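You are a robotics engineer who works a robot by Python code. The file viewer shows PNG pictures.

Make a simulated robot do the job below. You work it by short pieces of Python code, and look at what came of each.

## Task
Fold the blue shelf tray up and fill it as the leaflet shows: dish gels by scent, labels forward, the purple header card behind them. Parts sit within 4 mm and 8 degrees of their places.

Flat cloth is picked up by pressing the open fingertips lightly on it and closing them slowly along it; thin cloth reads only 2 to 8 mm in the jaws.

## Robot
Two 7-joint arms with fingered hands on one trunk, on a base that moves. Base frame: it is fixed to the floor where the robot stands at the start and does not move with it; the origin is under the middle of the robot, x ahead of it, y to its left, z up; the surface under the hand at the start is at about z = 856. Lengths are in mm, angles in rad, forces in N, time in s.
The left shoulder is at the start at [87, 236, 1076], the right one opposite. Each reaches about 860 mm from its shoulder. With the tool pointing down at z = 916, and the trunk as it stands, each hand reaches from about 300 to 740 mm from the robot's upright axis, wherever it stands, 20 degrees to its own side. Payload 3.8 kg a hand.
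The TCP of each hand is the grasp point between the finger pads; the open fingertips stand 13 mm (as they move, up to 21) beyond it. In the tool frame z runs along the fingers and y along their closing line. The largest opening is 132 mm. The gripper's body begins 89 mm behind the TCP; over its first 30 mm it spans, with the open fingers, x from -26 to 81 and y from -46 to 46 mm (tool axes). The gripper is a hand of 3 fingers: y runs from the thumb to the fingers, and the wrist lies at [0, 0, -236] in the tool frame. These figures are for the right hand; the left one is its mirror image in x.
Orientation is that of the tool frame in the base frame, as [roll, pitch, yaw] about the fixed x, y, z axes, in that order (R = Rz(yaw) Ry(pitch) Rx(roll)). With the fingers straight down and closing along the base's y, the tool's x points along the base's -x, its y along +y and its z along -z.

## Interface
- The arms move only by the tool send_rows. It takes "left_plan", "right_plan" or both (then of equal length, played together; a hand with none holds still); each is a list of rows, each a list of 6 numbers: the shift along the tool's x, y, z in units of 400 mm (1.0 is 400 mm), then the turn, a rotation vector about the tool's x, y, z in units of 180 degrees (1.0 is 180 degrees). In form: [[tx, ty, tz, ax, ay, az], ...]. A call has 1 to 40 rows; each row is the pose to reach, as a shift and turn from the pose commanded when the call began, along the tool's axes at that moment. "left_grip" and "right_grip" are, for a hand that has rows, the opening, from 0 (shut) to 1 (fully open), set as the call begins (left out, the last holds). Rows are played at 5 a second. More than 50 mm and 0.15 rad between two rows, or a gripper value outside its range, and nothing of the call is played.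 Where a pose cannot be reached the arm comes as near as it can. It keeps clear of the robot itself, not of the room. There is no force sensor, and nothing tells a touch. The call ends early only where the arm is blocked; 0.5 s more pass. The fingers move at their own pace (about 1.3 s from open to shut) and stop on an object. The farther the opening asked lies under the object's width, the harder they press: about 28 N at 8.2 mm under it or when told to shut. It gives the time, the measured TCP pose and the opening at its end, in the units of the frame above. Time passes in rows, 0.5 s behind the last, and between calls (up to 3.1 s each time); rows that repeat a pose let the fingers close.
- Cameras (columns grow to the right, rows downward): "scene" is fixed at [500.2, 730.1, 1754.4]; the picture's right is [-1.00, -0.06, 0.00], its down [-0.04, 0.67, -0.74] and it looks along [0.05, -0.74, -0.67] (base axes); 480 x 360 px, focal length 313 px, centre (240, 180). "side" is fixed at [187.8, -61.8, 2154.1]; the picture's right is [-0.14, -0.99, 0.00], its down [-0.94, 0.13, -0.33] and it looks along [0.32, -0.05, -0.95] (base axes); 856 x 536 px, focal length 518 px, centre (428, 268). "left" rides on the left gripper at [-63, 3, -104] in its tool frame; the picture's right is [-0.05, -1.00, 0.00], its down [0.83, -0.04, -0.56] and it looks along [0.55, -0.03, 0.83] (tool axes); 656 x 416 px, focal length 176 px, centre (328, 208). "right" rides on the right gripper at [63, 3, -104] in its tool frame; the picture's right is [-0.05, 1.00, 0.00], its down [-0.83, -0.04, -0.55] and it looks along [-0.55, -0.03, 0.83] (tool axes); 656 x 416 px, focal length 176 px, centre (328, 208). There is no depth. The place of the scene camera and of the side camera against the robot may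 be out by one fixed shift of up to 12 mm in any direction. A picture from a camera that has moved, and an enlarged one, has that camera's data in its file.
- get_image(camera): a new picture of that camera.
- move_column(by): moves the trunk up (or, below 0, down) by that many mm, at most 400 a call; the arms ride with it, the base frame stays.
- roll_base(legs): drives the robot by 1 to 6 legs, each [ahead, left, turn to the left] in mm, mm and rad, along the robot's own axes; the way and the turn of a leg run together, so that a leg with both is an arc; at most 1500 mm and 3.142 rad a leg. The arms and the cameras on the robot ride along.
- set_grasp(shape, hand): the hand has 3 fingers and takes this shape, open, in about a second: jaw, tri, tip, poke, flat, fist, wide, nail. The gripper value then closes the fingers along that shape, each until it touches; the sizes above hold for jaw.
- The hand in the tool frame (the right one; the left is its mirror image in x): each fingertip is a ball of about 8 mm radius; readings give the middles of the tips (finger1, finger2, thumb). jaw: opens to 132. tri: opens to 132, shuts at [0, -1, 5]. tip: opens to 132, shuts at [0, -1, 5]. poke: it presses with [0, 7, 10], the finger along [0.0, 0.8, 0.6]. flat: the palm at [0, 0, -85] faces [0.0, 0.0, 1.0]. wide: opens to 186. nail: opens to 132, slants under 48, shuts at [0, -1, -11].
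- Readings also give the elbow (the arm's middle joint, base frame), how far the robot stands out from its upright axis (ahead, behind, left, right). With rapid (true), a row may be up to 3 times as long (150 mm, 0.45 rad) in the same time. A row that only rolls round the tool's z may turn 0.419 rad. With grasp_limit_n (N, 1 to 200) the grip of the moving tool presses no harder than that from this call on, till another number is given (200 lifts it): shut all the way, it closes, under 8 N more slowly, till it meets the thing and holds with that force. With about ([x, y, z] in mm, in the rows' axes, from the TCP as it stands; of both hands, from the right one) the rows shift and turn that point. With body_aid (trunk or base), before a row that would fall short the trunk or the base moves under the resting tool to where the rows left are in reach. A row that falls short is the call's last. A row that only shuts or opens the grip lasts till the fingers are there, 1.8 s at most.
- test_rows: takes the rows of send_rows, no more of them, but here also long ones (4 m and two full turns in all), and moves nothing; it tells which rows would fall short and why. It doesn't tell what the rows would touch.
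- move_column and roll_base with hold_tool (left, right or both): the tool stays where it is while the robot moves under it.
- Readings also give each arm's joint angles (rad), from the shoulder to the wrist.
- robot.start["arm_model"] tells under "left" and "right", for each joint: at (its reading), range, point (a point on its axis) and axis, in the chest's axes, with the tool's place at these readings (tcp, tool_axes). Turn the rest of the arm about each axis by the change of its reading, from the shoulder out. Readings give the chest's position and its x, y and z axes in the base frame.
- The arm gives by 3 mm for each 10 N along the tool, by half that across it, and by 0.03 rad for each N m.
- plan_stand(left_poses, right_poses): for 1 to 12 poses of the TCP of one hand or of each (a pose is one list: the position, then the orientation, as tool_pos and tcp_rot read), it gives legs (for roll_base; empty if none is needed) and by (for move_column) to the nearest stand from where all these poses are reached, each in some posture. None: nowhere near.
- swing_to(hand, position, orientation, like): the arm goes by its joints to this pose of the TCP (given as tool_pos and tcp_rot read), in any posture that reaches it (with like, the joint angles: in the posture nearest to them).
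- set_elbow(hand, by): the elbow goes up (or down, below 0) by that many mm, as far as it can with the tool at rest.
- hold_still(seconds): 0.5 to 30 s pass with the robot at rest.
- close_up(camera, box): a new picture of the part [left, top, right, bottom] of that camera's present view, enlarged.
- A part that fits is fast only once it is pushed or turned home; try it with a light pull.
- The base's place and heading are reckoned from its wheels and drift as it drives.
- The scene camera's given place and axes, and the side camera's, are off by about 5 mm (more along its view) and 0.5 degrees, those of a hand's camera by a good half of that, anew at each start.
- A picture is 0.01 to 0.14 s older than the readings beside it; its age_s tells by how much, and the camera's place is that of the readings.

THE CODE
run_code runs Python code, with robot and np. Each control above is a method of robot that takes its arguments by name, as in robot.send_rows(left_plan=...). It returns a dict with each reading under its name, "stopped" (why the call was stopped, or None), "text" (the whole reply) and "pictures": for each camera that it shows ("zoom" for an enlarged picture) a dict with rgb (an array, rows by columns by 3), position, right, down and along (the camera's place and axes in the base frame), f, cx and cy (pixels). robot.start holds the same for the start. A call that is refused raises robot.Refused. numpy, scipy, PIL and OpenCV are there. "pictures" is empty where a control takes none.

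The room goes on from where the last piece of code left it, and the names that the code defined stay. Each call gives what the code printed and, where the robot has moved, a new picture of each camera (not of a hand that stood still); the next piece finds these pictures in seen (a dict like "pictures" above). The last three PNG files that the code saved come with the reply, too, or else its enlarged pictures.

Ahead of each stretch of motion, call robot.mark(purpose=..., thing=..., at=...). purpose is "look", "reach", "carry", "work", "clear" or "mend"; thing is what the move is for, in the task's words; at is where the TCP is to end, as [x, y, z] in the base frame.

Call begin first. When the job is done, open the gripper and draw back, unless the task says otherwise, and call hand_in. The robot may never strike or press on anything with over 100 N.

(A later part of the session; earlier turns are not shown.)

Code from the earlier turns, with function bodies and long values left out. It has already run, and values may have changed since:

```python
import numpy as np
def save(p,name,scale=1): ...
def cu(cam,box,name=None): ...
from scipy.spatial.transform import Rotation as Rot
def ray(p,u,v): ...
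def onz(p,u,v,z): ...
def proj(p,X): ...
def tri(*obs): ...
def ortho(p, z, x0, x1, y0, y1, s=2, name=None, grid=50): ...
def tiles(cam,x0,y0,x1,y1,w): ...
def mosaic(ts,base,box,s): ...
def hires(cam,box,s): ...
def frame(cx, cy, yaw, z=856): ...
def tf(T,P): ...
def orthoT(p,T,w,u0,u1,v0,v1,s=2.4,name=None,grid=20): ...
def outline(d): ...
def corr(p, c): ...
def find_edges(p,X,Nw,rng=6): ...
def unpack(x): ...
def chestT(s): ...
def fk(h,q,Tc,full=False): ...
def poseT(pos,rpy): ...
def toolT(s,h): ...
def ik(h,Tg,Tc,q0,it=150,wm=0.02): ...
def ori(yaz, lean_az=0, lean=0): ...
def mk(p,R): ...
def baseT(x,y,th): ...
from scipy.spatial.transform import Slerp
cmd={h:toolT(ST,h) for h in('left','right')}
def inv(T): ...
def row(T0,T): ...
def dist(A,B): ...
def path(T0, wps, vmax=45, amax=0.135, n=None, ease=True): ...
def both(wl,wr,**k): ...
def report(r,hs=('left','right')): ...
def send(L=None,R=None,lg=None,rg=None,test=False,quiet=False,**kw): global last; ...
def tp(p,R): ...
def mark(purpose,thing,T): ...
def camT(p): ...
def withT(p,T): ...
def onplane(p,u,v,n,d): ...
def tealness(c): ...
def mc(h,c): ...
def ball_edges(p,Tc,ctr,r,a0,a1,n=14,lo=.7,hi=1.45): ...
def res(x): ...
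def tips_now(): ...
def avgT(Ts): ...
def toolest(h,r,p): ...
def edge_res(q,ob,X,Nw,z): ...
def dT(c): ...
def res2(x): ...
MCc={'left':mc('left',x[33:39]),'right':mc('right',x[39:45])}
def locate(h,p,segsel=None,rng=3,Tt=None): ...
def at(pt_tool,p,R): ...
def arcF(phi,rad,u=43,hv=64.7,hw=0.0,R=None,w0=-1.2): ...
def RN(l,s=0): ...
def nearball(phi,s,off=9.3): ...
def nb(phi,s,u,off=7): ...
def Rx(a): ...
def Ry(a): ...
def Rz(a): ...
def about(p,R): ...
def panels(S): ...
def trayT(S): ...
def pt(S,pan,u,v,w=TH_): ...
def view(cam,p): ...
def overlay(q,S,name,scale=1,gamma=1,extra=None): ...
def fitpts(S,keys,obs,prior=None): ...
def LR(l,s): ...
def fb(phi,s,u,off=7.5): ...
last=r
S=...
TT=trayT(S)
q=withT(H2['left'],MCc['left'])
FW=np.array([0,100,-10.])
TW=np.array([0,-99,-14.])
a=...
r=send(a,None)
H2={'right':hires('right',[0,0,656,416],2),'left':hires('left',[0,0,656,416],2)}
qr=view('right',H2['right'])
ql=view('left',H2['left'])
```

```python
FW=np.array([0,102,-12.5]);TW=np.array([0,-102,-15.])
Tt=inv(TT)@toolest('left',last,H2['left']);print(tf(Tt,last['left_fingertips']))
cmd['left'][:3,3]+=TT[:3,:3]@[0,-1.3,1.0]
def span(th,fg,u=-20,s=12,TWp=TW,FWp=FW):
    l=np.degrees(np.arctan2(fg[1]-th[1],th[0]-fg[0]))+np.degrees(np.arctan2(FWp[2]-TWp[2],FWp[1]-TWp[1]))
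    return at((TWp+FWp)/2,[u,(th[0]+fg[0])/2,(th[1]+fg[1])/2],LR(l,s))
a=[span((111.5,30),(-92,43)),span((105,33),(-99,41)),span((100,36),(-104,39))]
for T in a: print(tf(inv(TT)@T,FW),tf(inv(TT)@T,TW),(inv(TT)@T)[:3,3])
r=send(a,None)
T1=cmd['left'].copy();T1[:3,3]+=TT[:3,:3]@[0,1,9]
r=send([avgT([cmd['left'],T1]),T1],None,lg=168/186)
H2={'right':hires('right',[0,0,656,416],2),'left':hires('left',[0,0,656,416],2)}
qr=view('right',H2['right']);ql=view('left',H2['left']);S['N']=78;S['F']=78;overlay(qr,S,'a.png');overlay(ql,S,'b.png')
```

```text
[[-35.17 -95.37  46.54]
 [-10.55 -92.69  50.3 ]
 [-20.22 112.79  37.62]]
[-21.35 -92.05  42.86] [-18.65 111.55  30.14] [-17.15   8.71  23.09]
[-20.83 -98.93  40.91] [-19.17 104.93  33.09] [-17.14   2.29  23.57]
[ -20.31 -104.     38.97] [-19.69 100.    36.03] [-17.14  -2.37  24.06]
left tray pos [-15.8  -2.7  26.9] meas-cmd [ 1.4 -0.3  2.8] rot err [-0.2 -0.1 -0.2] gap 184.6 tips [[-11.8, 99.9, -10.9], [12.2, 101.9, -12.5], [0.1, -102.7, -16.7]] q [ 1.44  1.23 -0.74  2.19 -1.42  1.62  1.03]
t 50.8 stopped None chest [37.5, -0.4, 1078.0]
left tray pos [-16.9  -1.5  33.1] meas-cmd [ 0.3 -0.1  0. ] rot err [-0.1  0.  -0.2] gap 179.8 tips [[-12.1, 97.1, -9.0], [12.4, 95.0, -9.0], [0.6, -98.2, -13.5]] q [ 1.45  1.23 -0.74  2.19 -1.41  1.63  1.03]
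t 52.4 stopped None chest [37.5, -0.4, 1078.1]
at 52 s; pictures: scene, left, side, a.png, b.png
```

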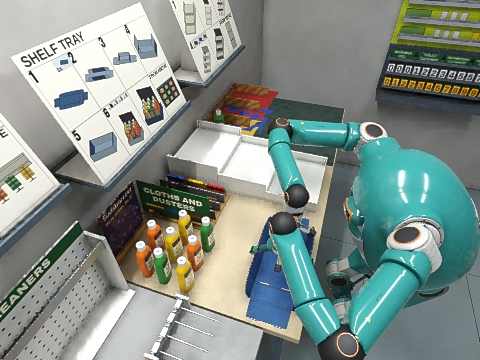

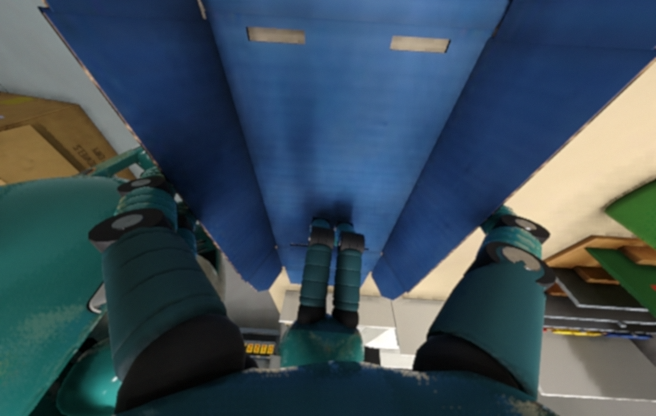

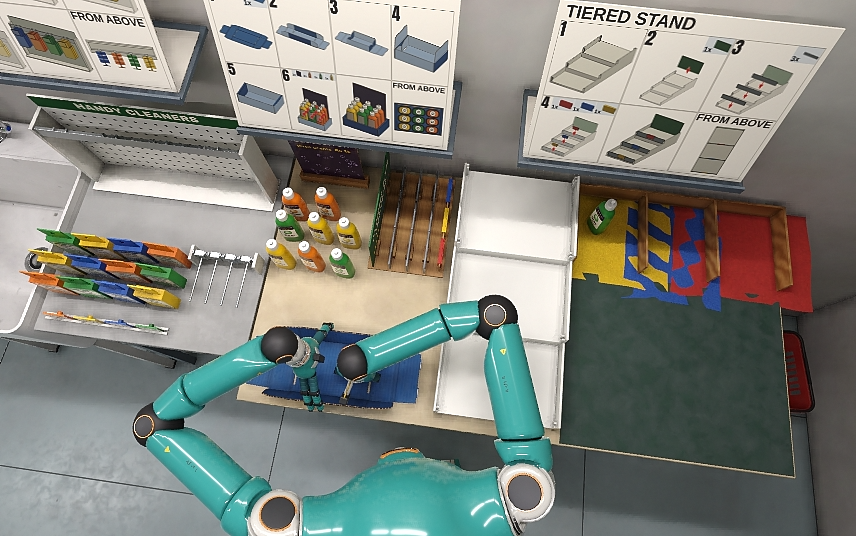

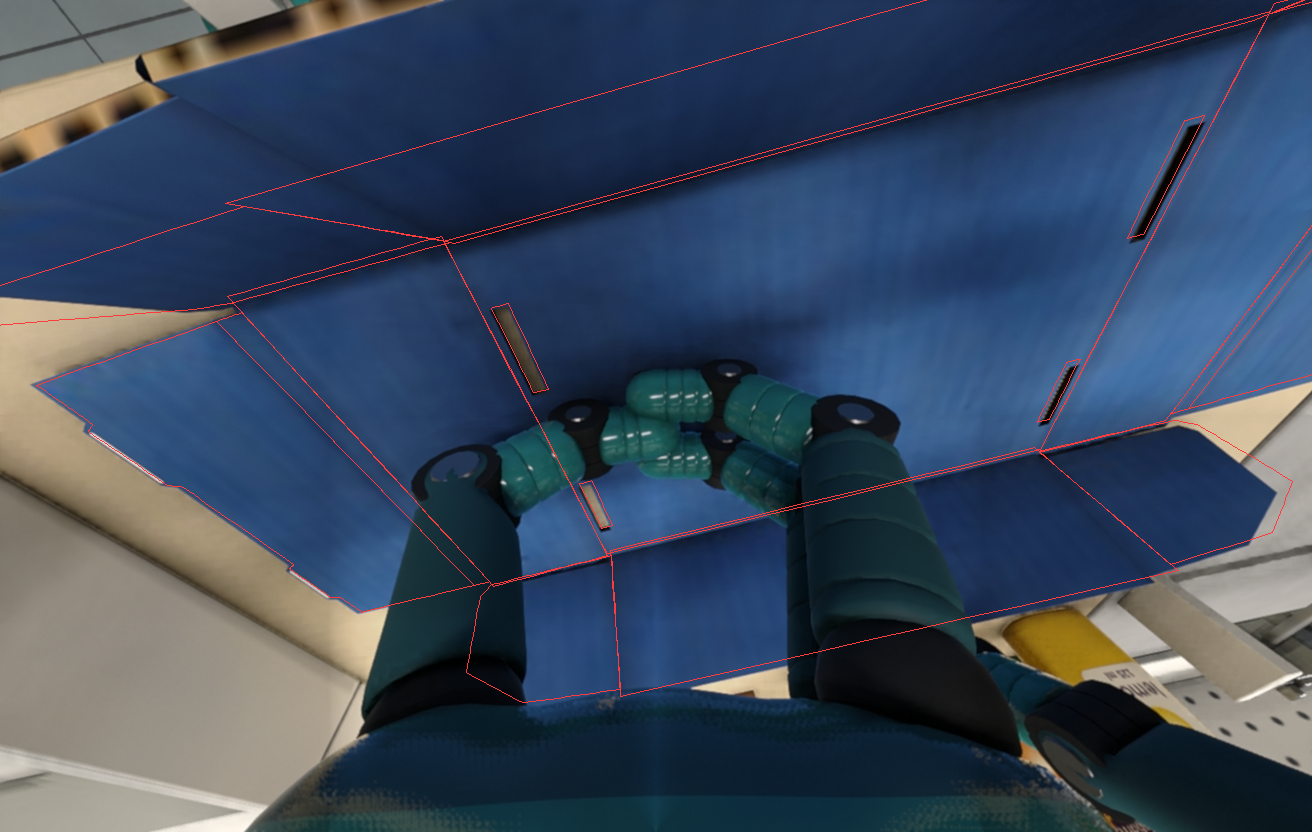

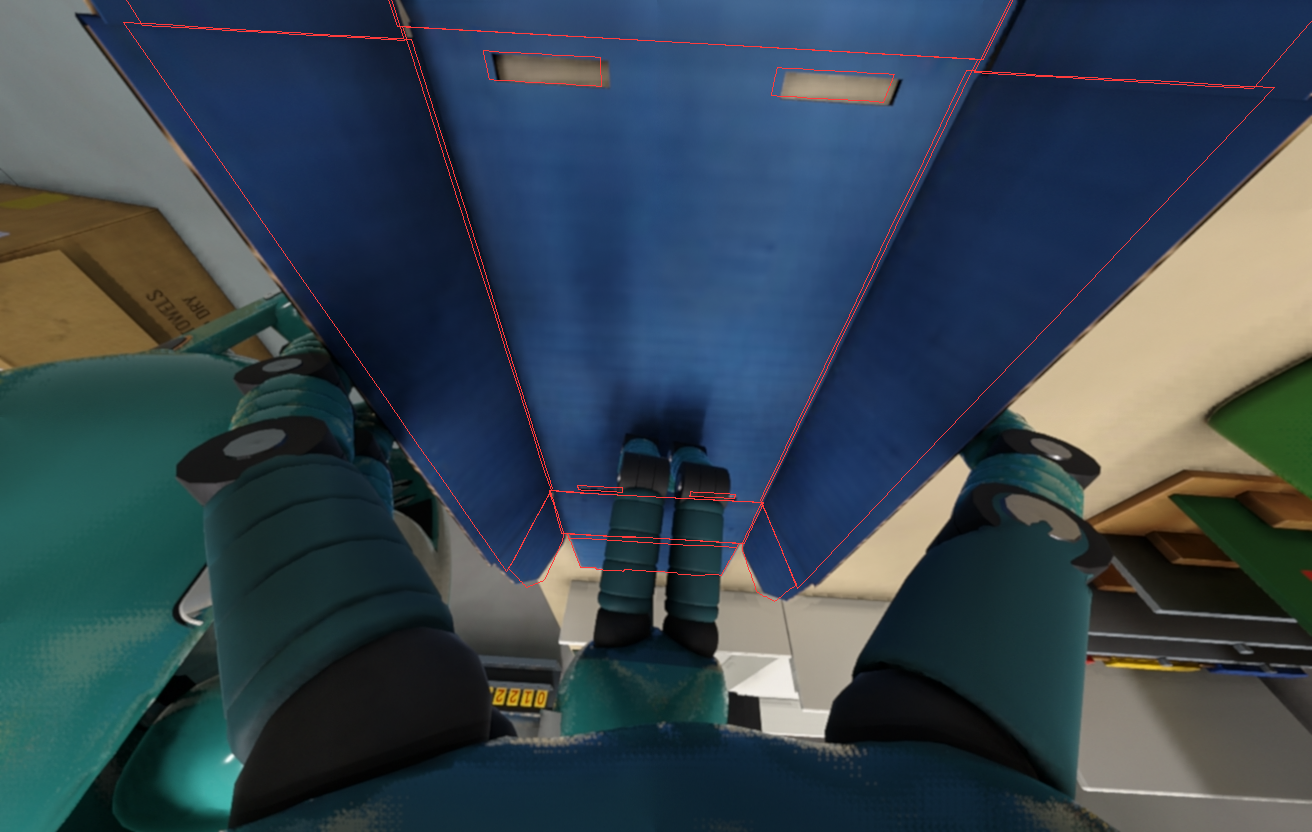

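```python
print(last['text'])
tp_=tips_now();print(tf(inv(cmd['left']),tp_['left']),tf(inv(TT),tp_['left']))
H2={'left':hires('left',[0,0,656,416],2)};ql=view('left',H2['left']);S['N']=72;S['F']=70;overlay(ql,S,'b.png')
z=cu('scene',[235,215,335,290],'a.png')
```

```text
time_s: 52.4
left_tool_pos: [396.8, 159.3, 883.8]
left_tcp_rot: [3.112, -0.209, -1.827]
left_finger_gap: 179.8
left_shape: wide
left_fingertips: [[-12.1, 97.1, -9.0], [12.4, 95.0, -9.0], [0.6, -98.2, -13.5]]
left_joint angles: [1.454, 1.227, -0.738, 2.19, -1.414, 1.632, 1.031]
left_elbow: [306.1, 473.0, 1048.0]
right_tool_pos: [377.2, 87.1, 848.0]
right_tcp_rot: [3.033, 0.005, 2.714]
right_finger_gap: 0.0
right_shape: nail
right_fingertips: [[12.5, 0.1, -13.5], [-11.5, 0.3, -14.3], [0.1, -1.2, -16.1]]
right_joint angles: [2.093, 0.534, -1.428, 1.902, 1.564, -1.353, 0.682]
right_elbow: [407.5, -233.2, 1118.6]
left joints allow a turn about the tool's z of: [4.014, -1.92]
trunk travel left (down, up): [-379.0, 102.0]
robot x, y, heading: [-1.0, 2.0, -0.0]
stands out: [506.0, 280.0, 544.0, 310.0]
chest position: [37.5, -0.4, 1078.1]
chest axes: [[0.8975, 0.0001, -0.4411], [-0.0001, 1.0, 0.0], [0.4411, 0.0, 0.8975]]
[[-11.77  96.76  -8.33]
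 [ 11.82  94.86  -7.45]
 [ -0.23 -98.3  -12.15]] [[-30.93 -97.87  41.3 ]
 [ -7.66 -95.99  45.3 ]
 [-19.34  97.22  42.3 ]]
at 52 s; pictures: scene, side, b.png, a.png
```

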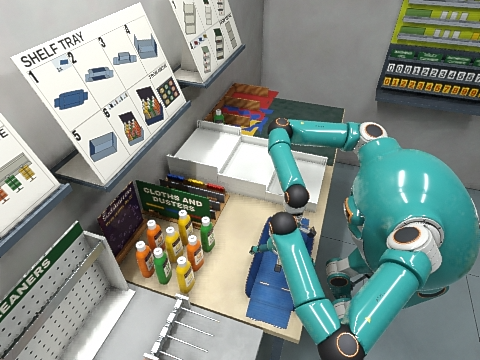

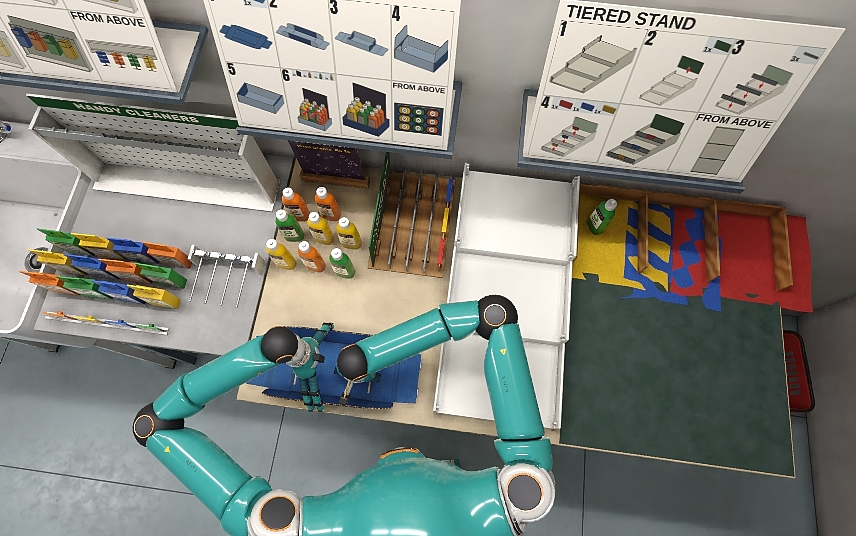

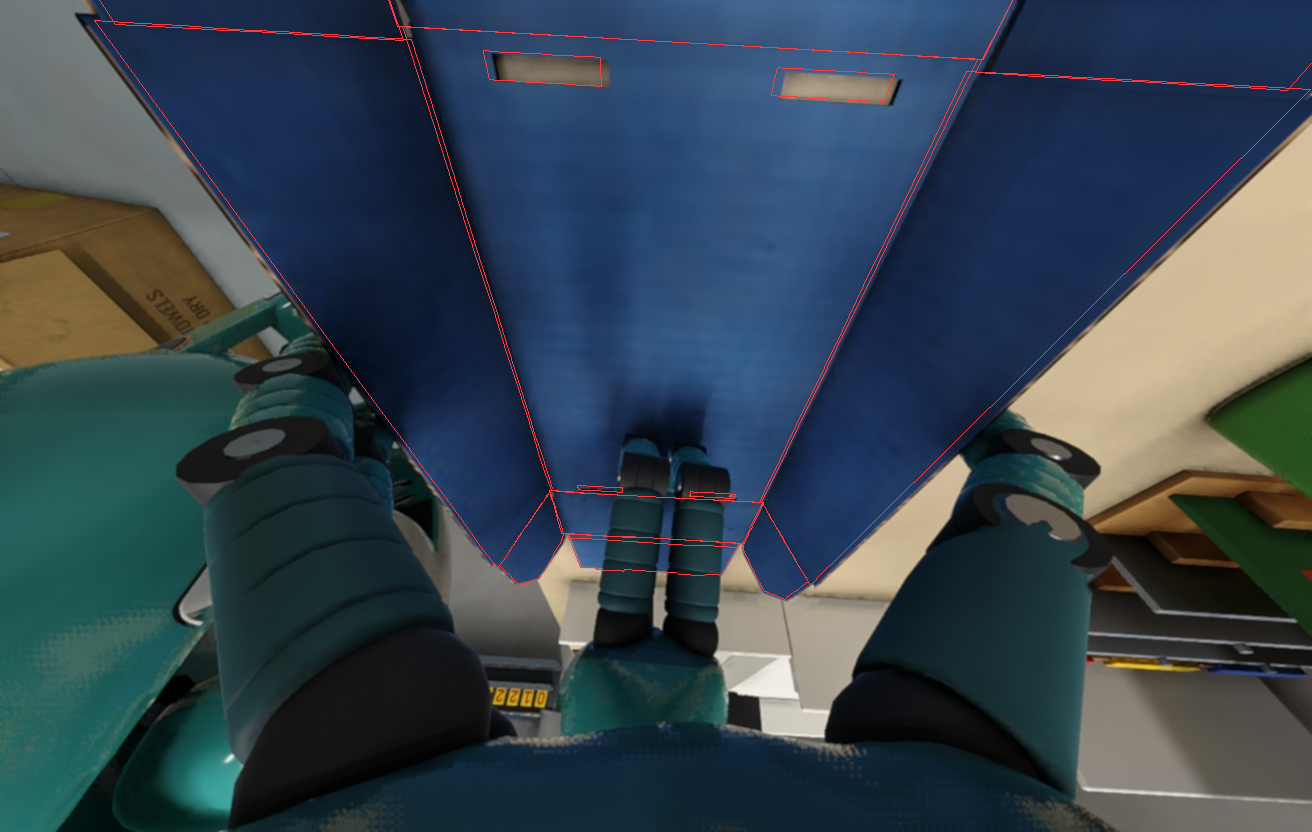

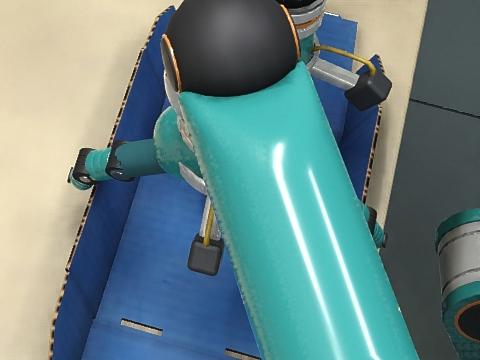

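```python
T1=cmd['left'].copy();T1[:3,3]+=TT[:3,:3]@[0,0.5,5]
r=send([avgT([cmd['left'],T1]),T1,T1],None,lg=150/186)
H2={'left':hires('left',[0,0,656,416],2)};ql=view('left',H2['left']);S['N']=80;S['F']=80;overlay(ql,S,'b.png')
tp_=tips_now();print(tf(inv(cmd['left']),tp_['left']),tf(inv(TT),tp_['left']))
```

```text
left tray pos [-17.2  -1.1  37. ] meas-cmd [-0.1 -0.2 -1.1] rot err [ 0.   0.  -0.2] gap 176.4 tips [[-12.1, 93.5, -8.0], [12.0, 92.5, -6.0], [0.5, -97.4, -11.9]] q [ 1.46  1.23 -0.73  2.19 -1.41  1.64  1.03]
t 53.4 stopped None chest [37.7, -0.3, 1078.1]
[[-12.21  75.49   6.35]
 [ 11.63  74.56   7.3 ]
 [ -0.14 -78.33   2.72]] [[-28.19 -76.51  31.3 ]
 [ -4.67 -75.6   35.3 ]
 [-16.28  77.36  33.3 ]]
at 56 s; pictures: scene, left, side, b.png
```

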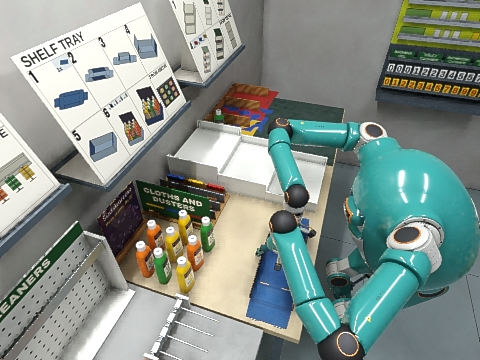

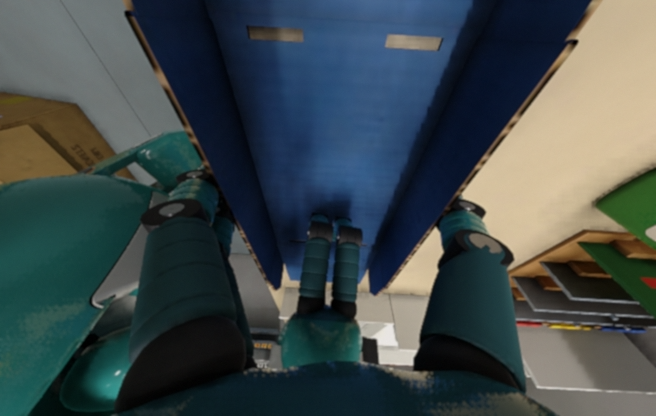

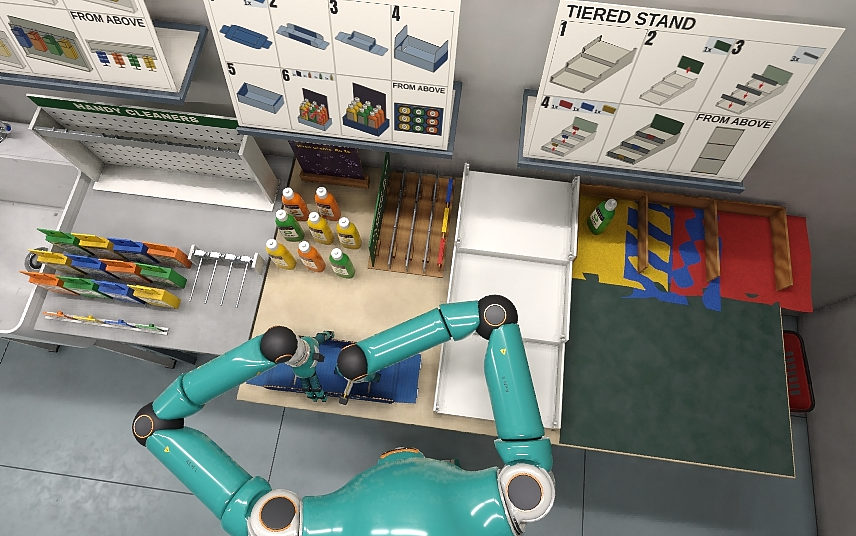

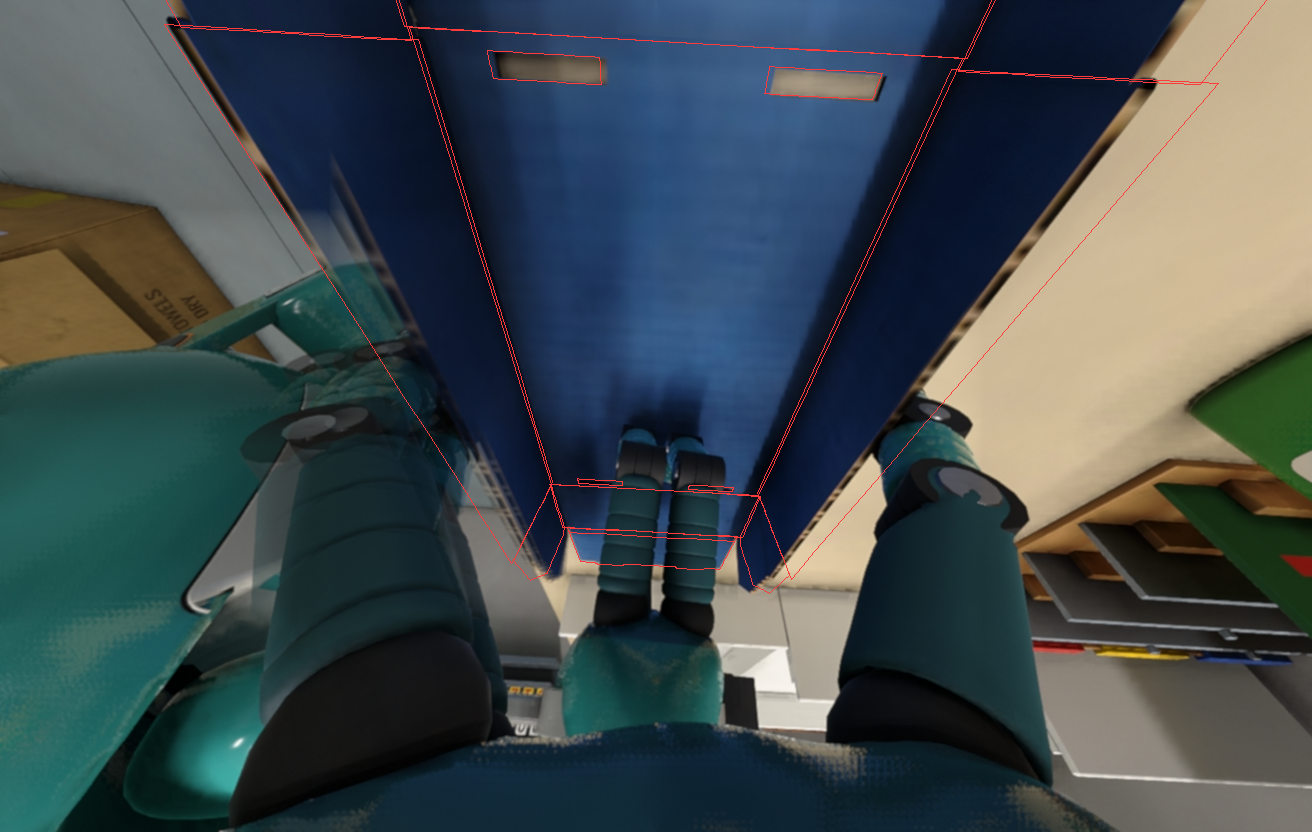

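```python
H2={'right':hires('right',[0,0,656,416],2),'left':hires('left',[0,0,656,416],2)}
qr=view('right',H2['right']);ql=view('left',H2['left']);S['N']=92;S['F']=92;overlay(qr,S,'a.png',gamma=.7);overlay(ql,S,'b.png',gamma=.7)
tp_=tips_now();print(tf(inv(cmd['left']),tp_['left']),tf(inv(TT),tp_['left']))
z=cu('scene',[235,215,335,290],'c.png')
```

```text
[[-12.21  75.49   6.35]
 [ 11.63  74.56   7.3 ]
 [ -0.14 -78.33   2.72]] [[-28.19 -76.51  31.3 ]
 [ -4.67 -75.6   35.3 ]
 [-16.28  77.36  33.3 ]]
at 56 s; pictures: scene, side, a.png, b.png, c.png
```

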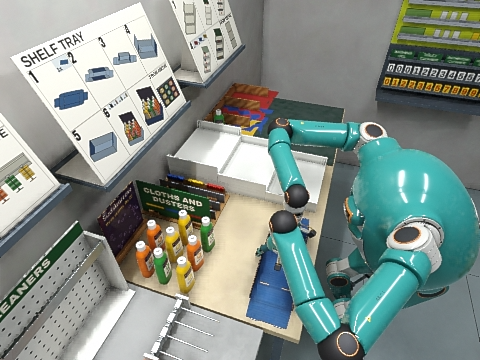

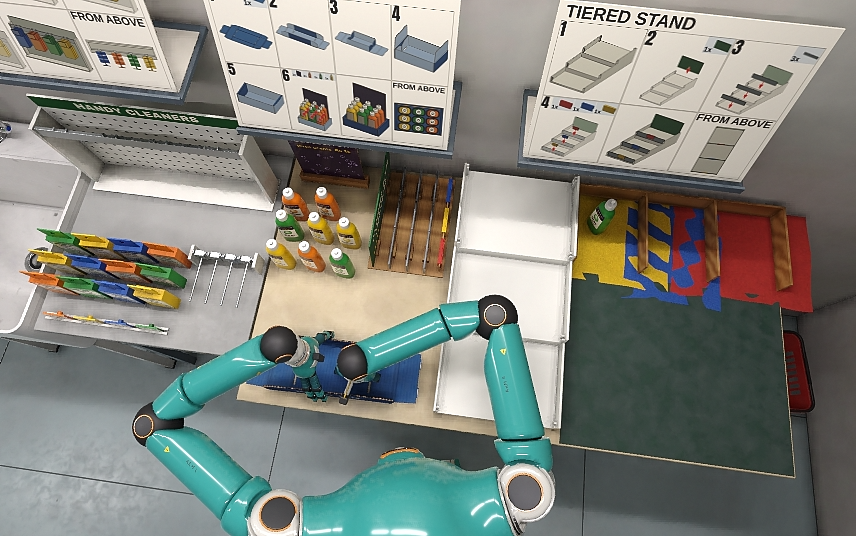

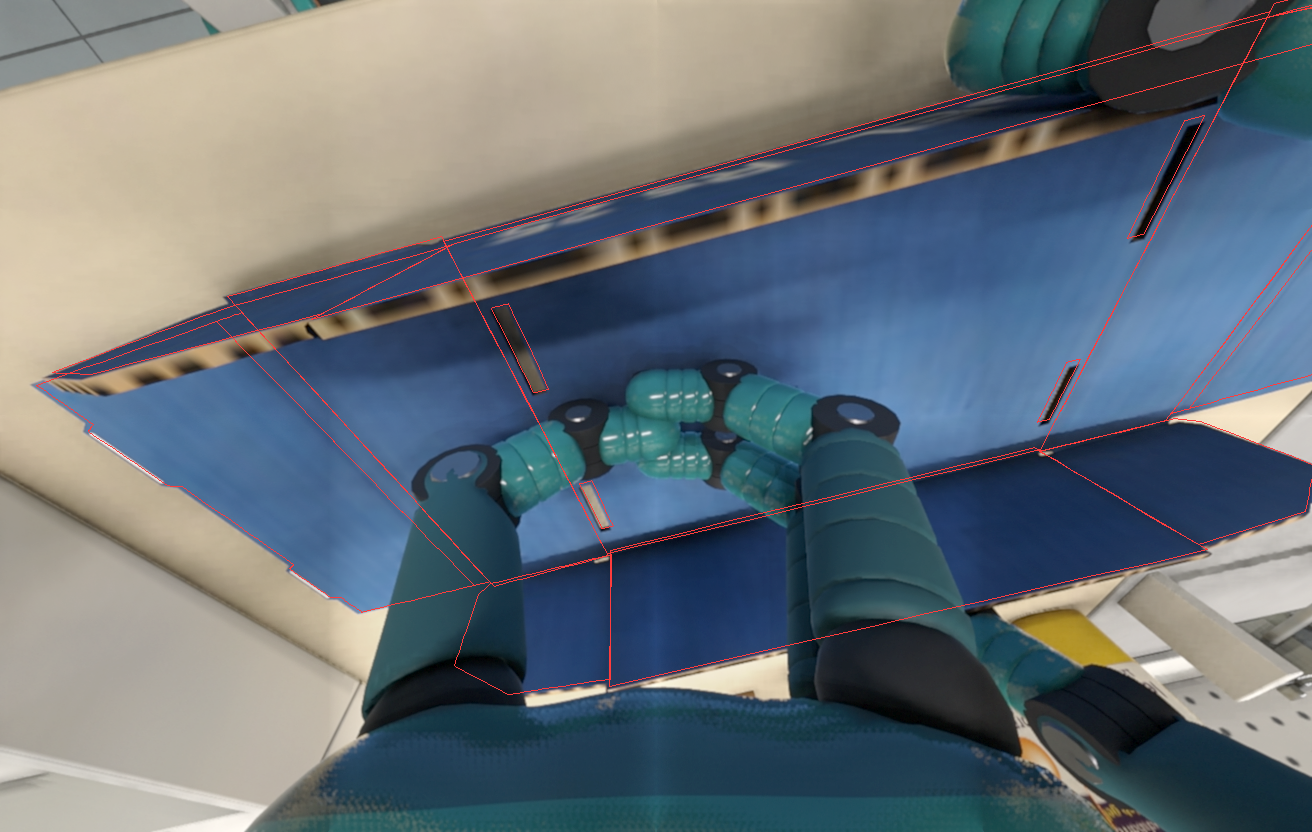

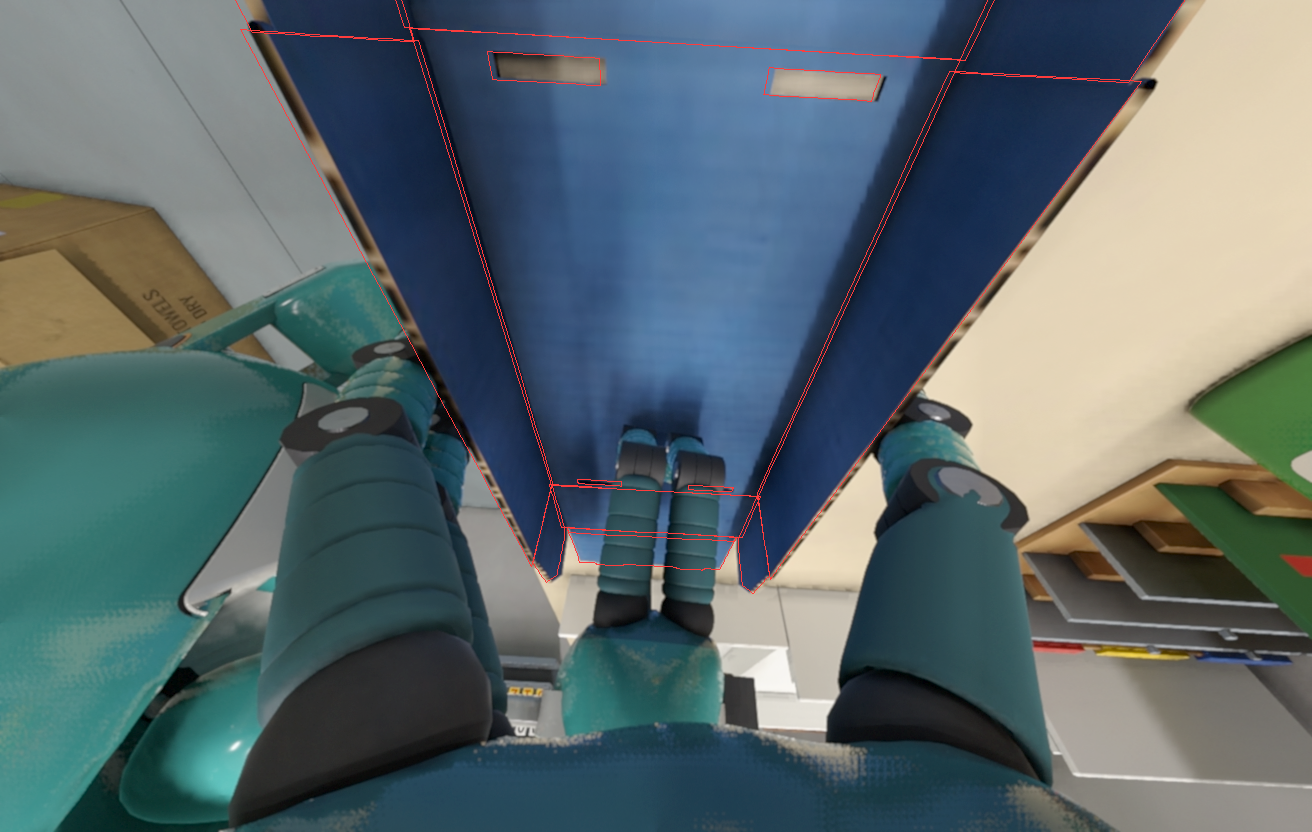

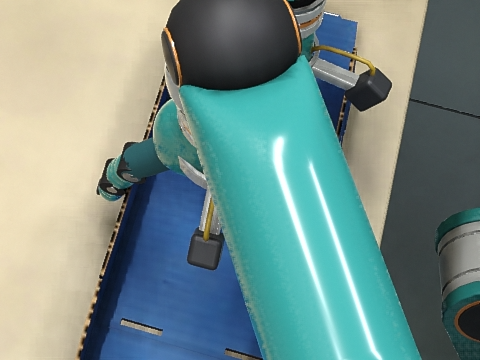

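```python
Tl_=cmd['left'].copy();Tl_[2,3]-=2.5
R0_=(inv(TT)@cmd['right'])[:3,:3];RE=ori(-90,0,8);sl=Slerp([0,1],Rot.from_matrix([R0_,RE]))
b=path(cmd['right'],[tp([62,-2,25],sl(.03).as_matrix()),tp([80,0,62],sl(.25).as_matrix()),tp([132,0,72],RE)],amax=.145)
print(len(b))
mark('reach','blue shelf tray: right ears',tp([132,0,25],RE))
r=send([Tl_],b)
r=robot.set_grasp(shape='wide',hand='right');last=r;report(r)
H2={'right':hires('right',[0,0,656,416],2),'left':hires('left',[0,0,656,416],2)}
qr=view('right',H2['right']);ql=view('left',H2['left']);overlay(qr,S,'a.png',gamma=.7);overlay(ql,S,'b.png',gamma=.7)
```

```text
14
left tray pos [-18.3   0.7  35. ] meas-cmd [-1.1  1.6 -0.6] rot err [ 0.  -0.  -0.1] gap 134.3 tips [[-12.4, 76.9, 3.8], [12.3, 74.8, 5.4], [0.5, -78.9, 1.9]] q [ 1.46  1.23 -0.73  2.19 -1.41  1.64  1.03]
right tray pos [132.4  -0.   71.9] meas-cmd [ 0.4 -0.  -0.1] rot err [0.2 0.1 0.1] gap 0.0 tips [[11.8, 0.5, -12.8], [-11.8, 0.4, -13.0], [0.1, -1.8, -15.4]] q [ 2.08  0.8  -1.21  2.14  1.7  -1.48 -1.08]
t 59.4 stopped None chest [38.0, -0.6, 1079.5]
left tray pos [-18.3   0.7  35. ] meas-cmd [-1.1  1.6 -0.6] rot err [ 0.  -0.  -0.1] gap 134.3 tips [[-12.4, 76.9, 3.8], [12.3, 74.8, 5.4], [0.5, -78.9, 1.9]] q [ 1.46  1.23 -0.73  2.19 -1.41  1.64  1.03]
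right tray pos [132.2  -0.4  71.8] meas-cmd [ 0.2 -0.4 -0.2] rot err [0.1 0.1 0. ] gap 185.2 tips [[11.7, 97.8, -8.7], [-12.2, 98.8, -8.8], [0.0, -97.3, -11.2]] q [ 2.08  0.8  -1.21  2.14  1.7  -1.48 -1.07]
t 60.7 stopped None chest [38.0, -0.6, 1079.5]
at 61 s; pictures: scene, right, left, side, a.png, b.png
```

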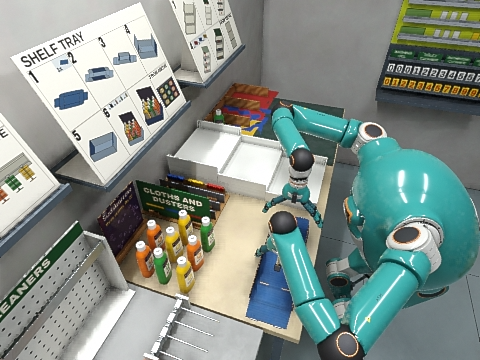

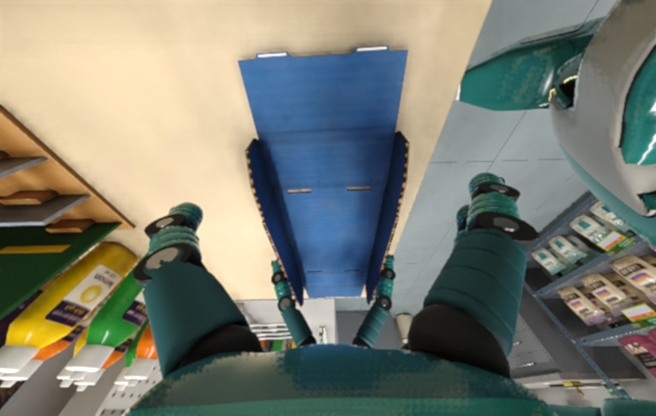

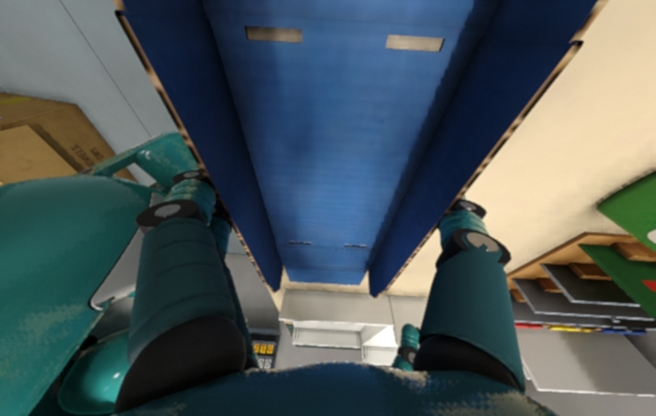

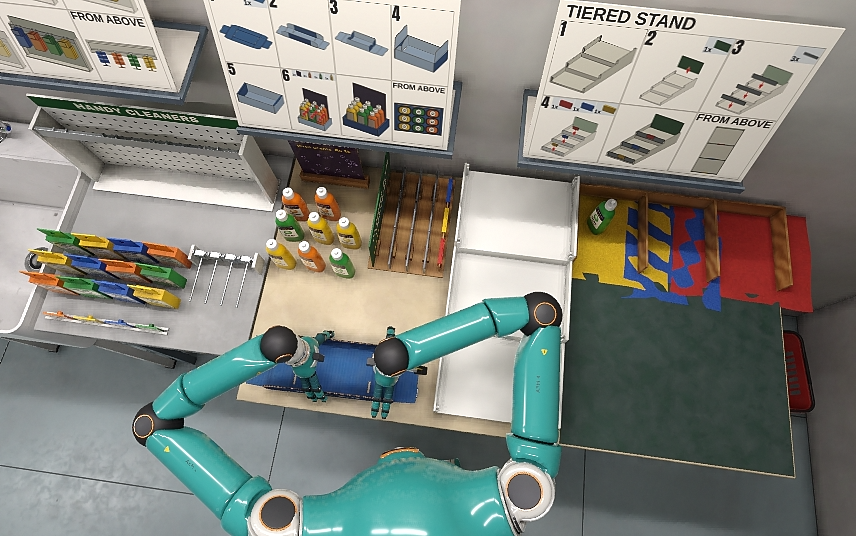

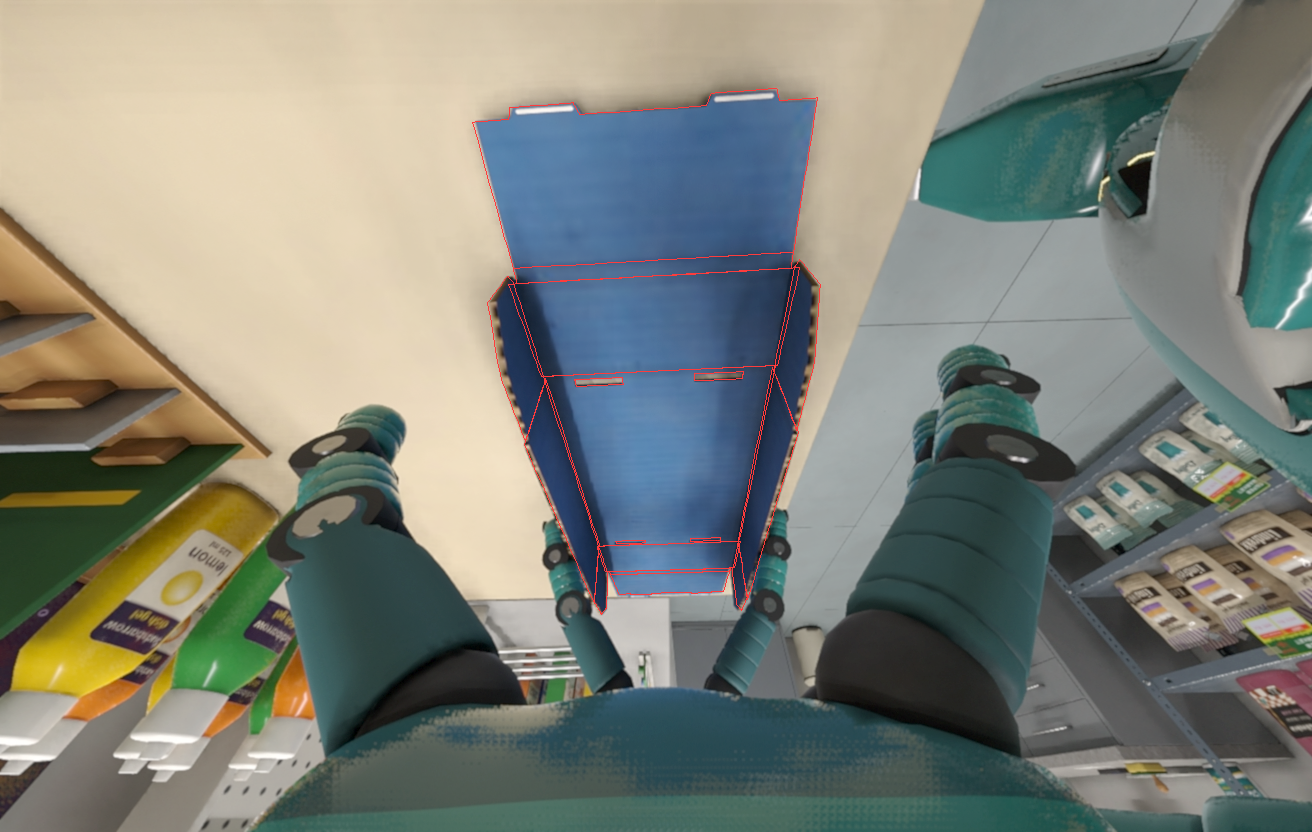

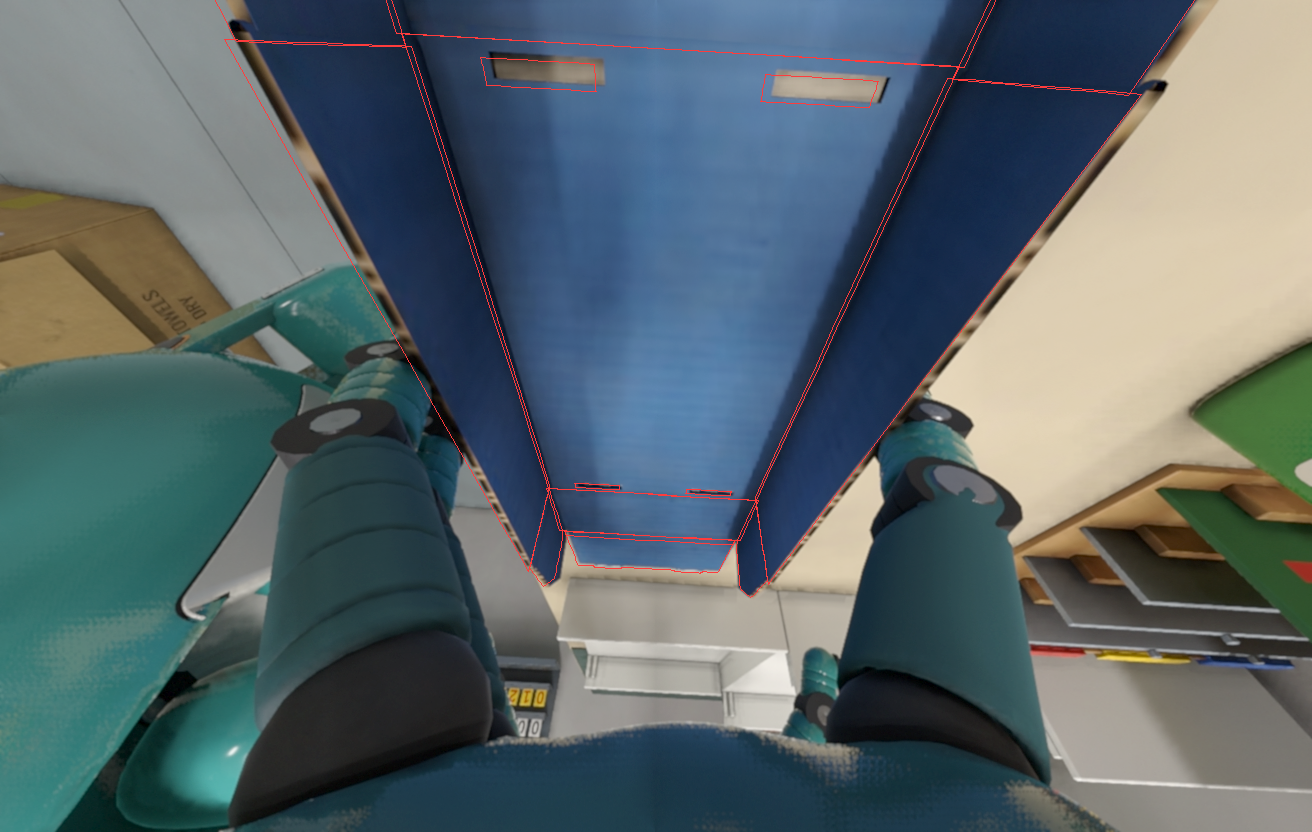

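```python
RE=ori(-85,0,8)
b=path(cmd['right'],[tp([137,0,28],RE)],vmax=14)
r=send(None,b,rg=0.88)
z=cu('right',[130,40,530,294],'a.png')
tp_=tips_now();print(tf(inv(cmd['right']),tp_['right']),tf(inv(TT),tp_['right']))
```

```text
right tray pos [137.9   0.9  27.4] meas-cmd [ 0.9  0.9 -0.6] rot err [-0.  -0.2  0.1] gap 166.0 tips [[12.5, 88.8, -4.9], [-12.5, 90.1, -4.6], [-0.1, -90.5, -6.3]] q [ 2.    0.79 -1.27  2.18  1.6  -1.44 -1.15]
t 62.2 stopped None chest [38.0, -0.5, 1079.5]
[[ 12.23  88.84  -5.12]
 [-11.14  89.66  -4.89]
 [  0.24 -89.73  -6.31]] [[157.44 -87.44  30.3 ]
 [134.43 -90.29  33.3 ]
 [130.37  89.41  35.3 ]]
at 62 s; pictures: scene, right, side, a.png
```

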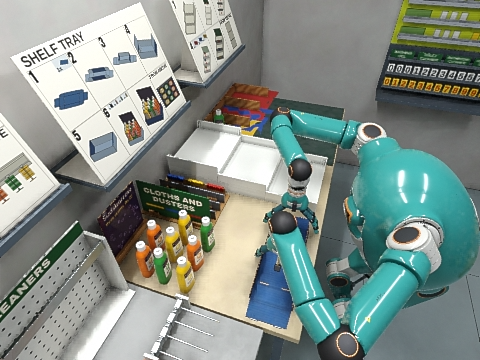

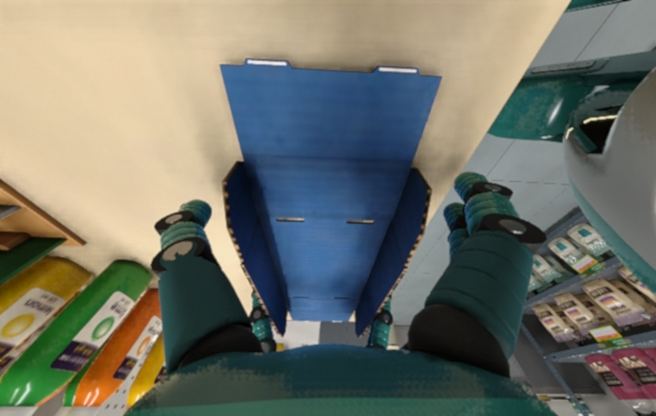

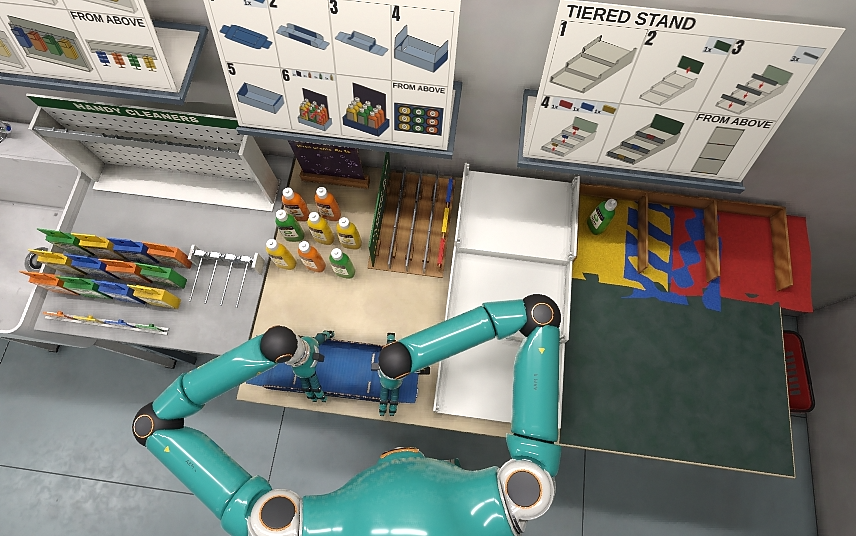

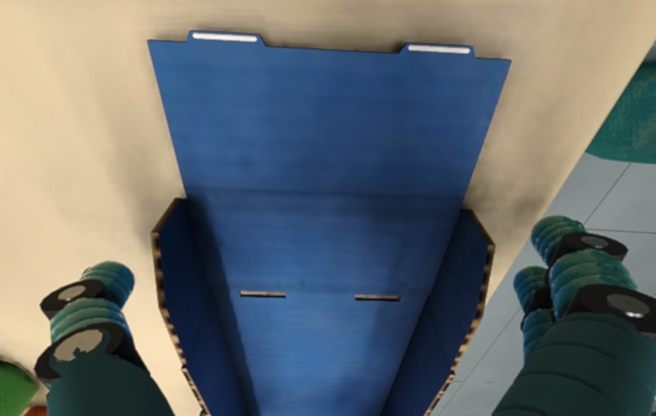

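```python
mark('work','blue shelf tray: right ears',tp([107,0,28],RE))
b=[tp([u,0,28],RE) for u in(136.5,136,135,134,133,132)]
r=send(None,b,rg=62/186)
tp_=tips_now();print(tf(inv(cmd['right']),tp_['right']),tf(inv(TT),tp_['right']))
H2={'right':hires('right',[0,0,656,416],2),'left':hires('left',[0,0,656,416],2)}
qr=view('right',H2['right']);ql=view('left',H2['left']);S.update(eRF=55,eRN=55);overlay(qr,S,'a.png',gamma=.7);overlay(ql,S,'b.png',gamma=.7)
```

```text
right tray pos [132.1   0.5  27.8] meas-cmd [ 0.1  0.5 -0.2] rot err [ 0.1 -0.2  0.2] gap 29.3 tips [[12.3, 14.8, 1.4], [-12.5, 15.0, 3.1], [-0.3, -17.1, 0.5]] q [ 2.    0.78 -1.27  2.16  1.59 -1.44 -1.15]
t 64.5 stopped None chest [37.9, -0.6, 1079.5]
[[ 12.9   31.53   4.57]
 [-11.61  31.52   4.98]
 [  0.29 -31.28   5.09]] [[146.82 -30.28  21.3 ]
 [122.58 -32.41  24.3 ]
 [128.88  31.19  23.3 ]]
at 65 s; pictures: scene, right, side, a.png, b.png
```

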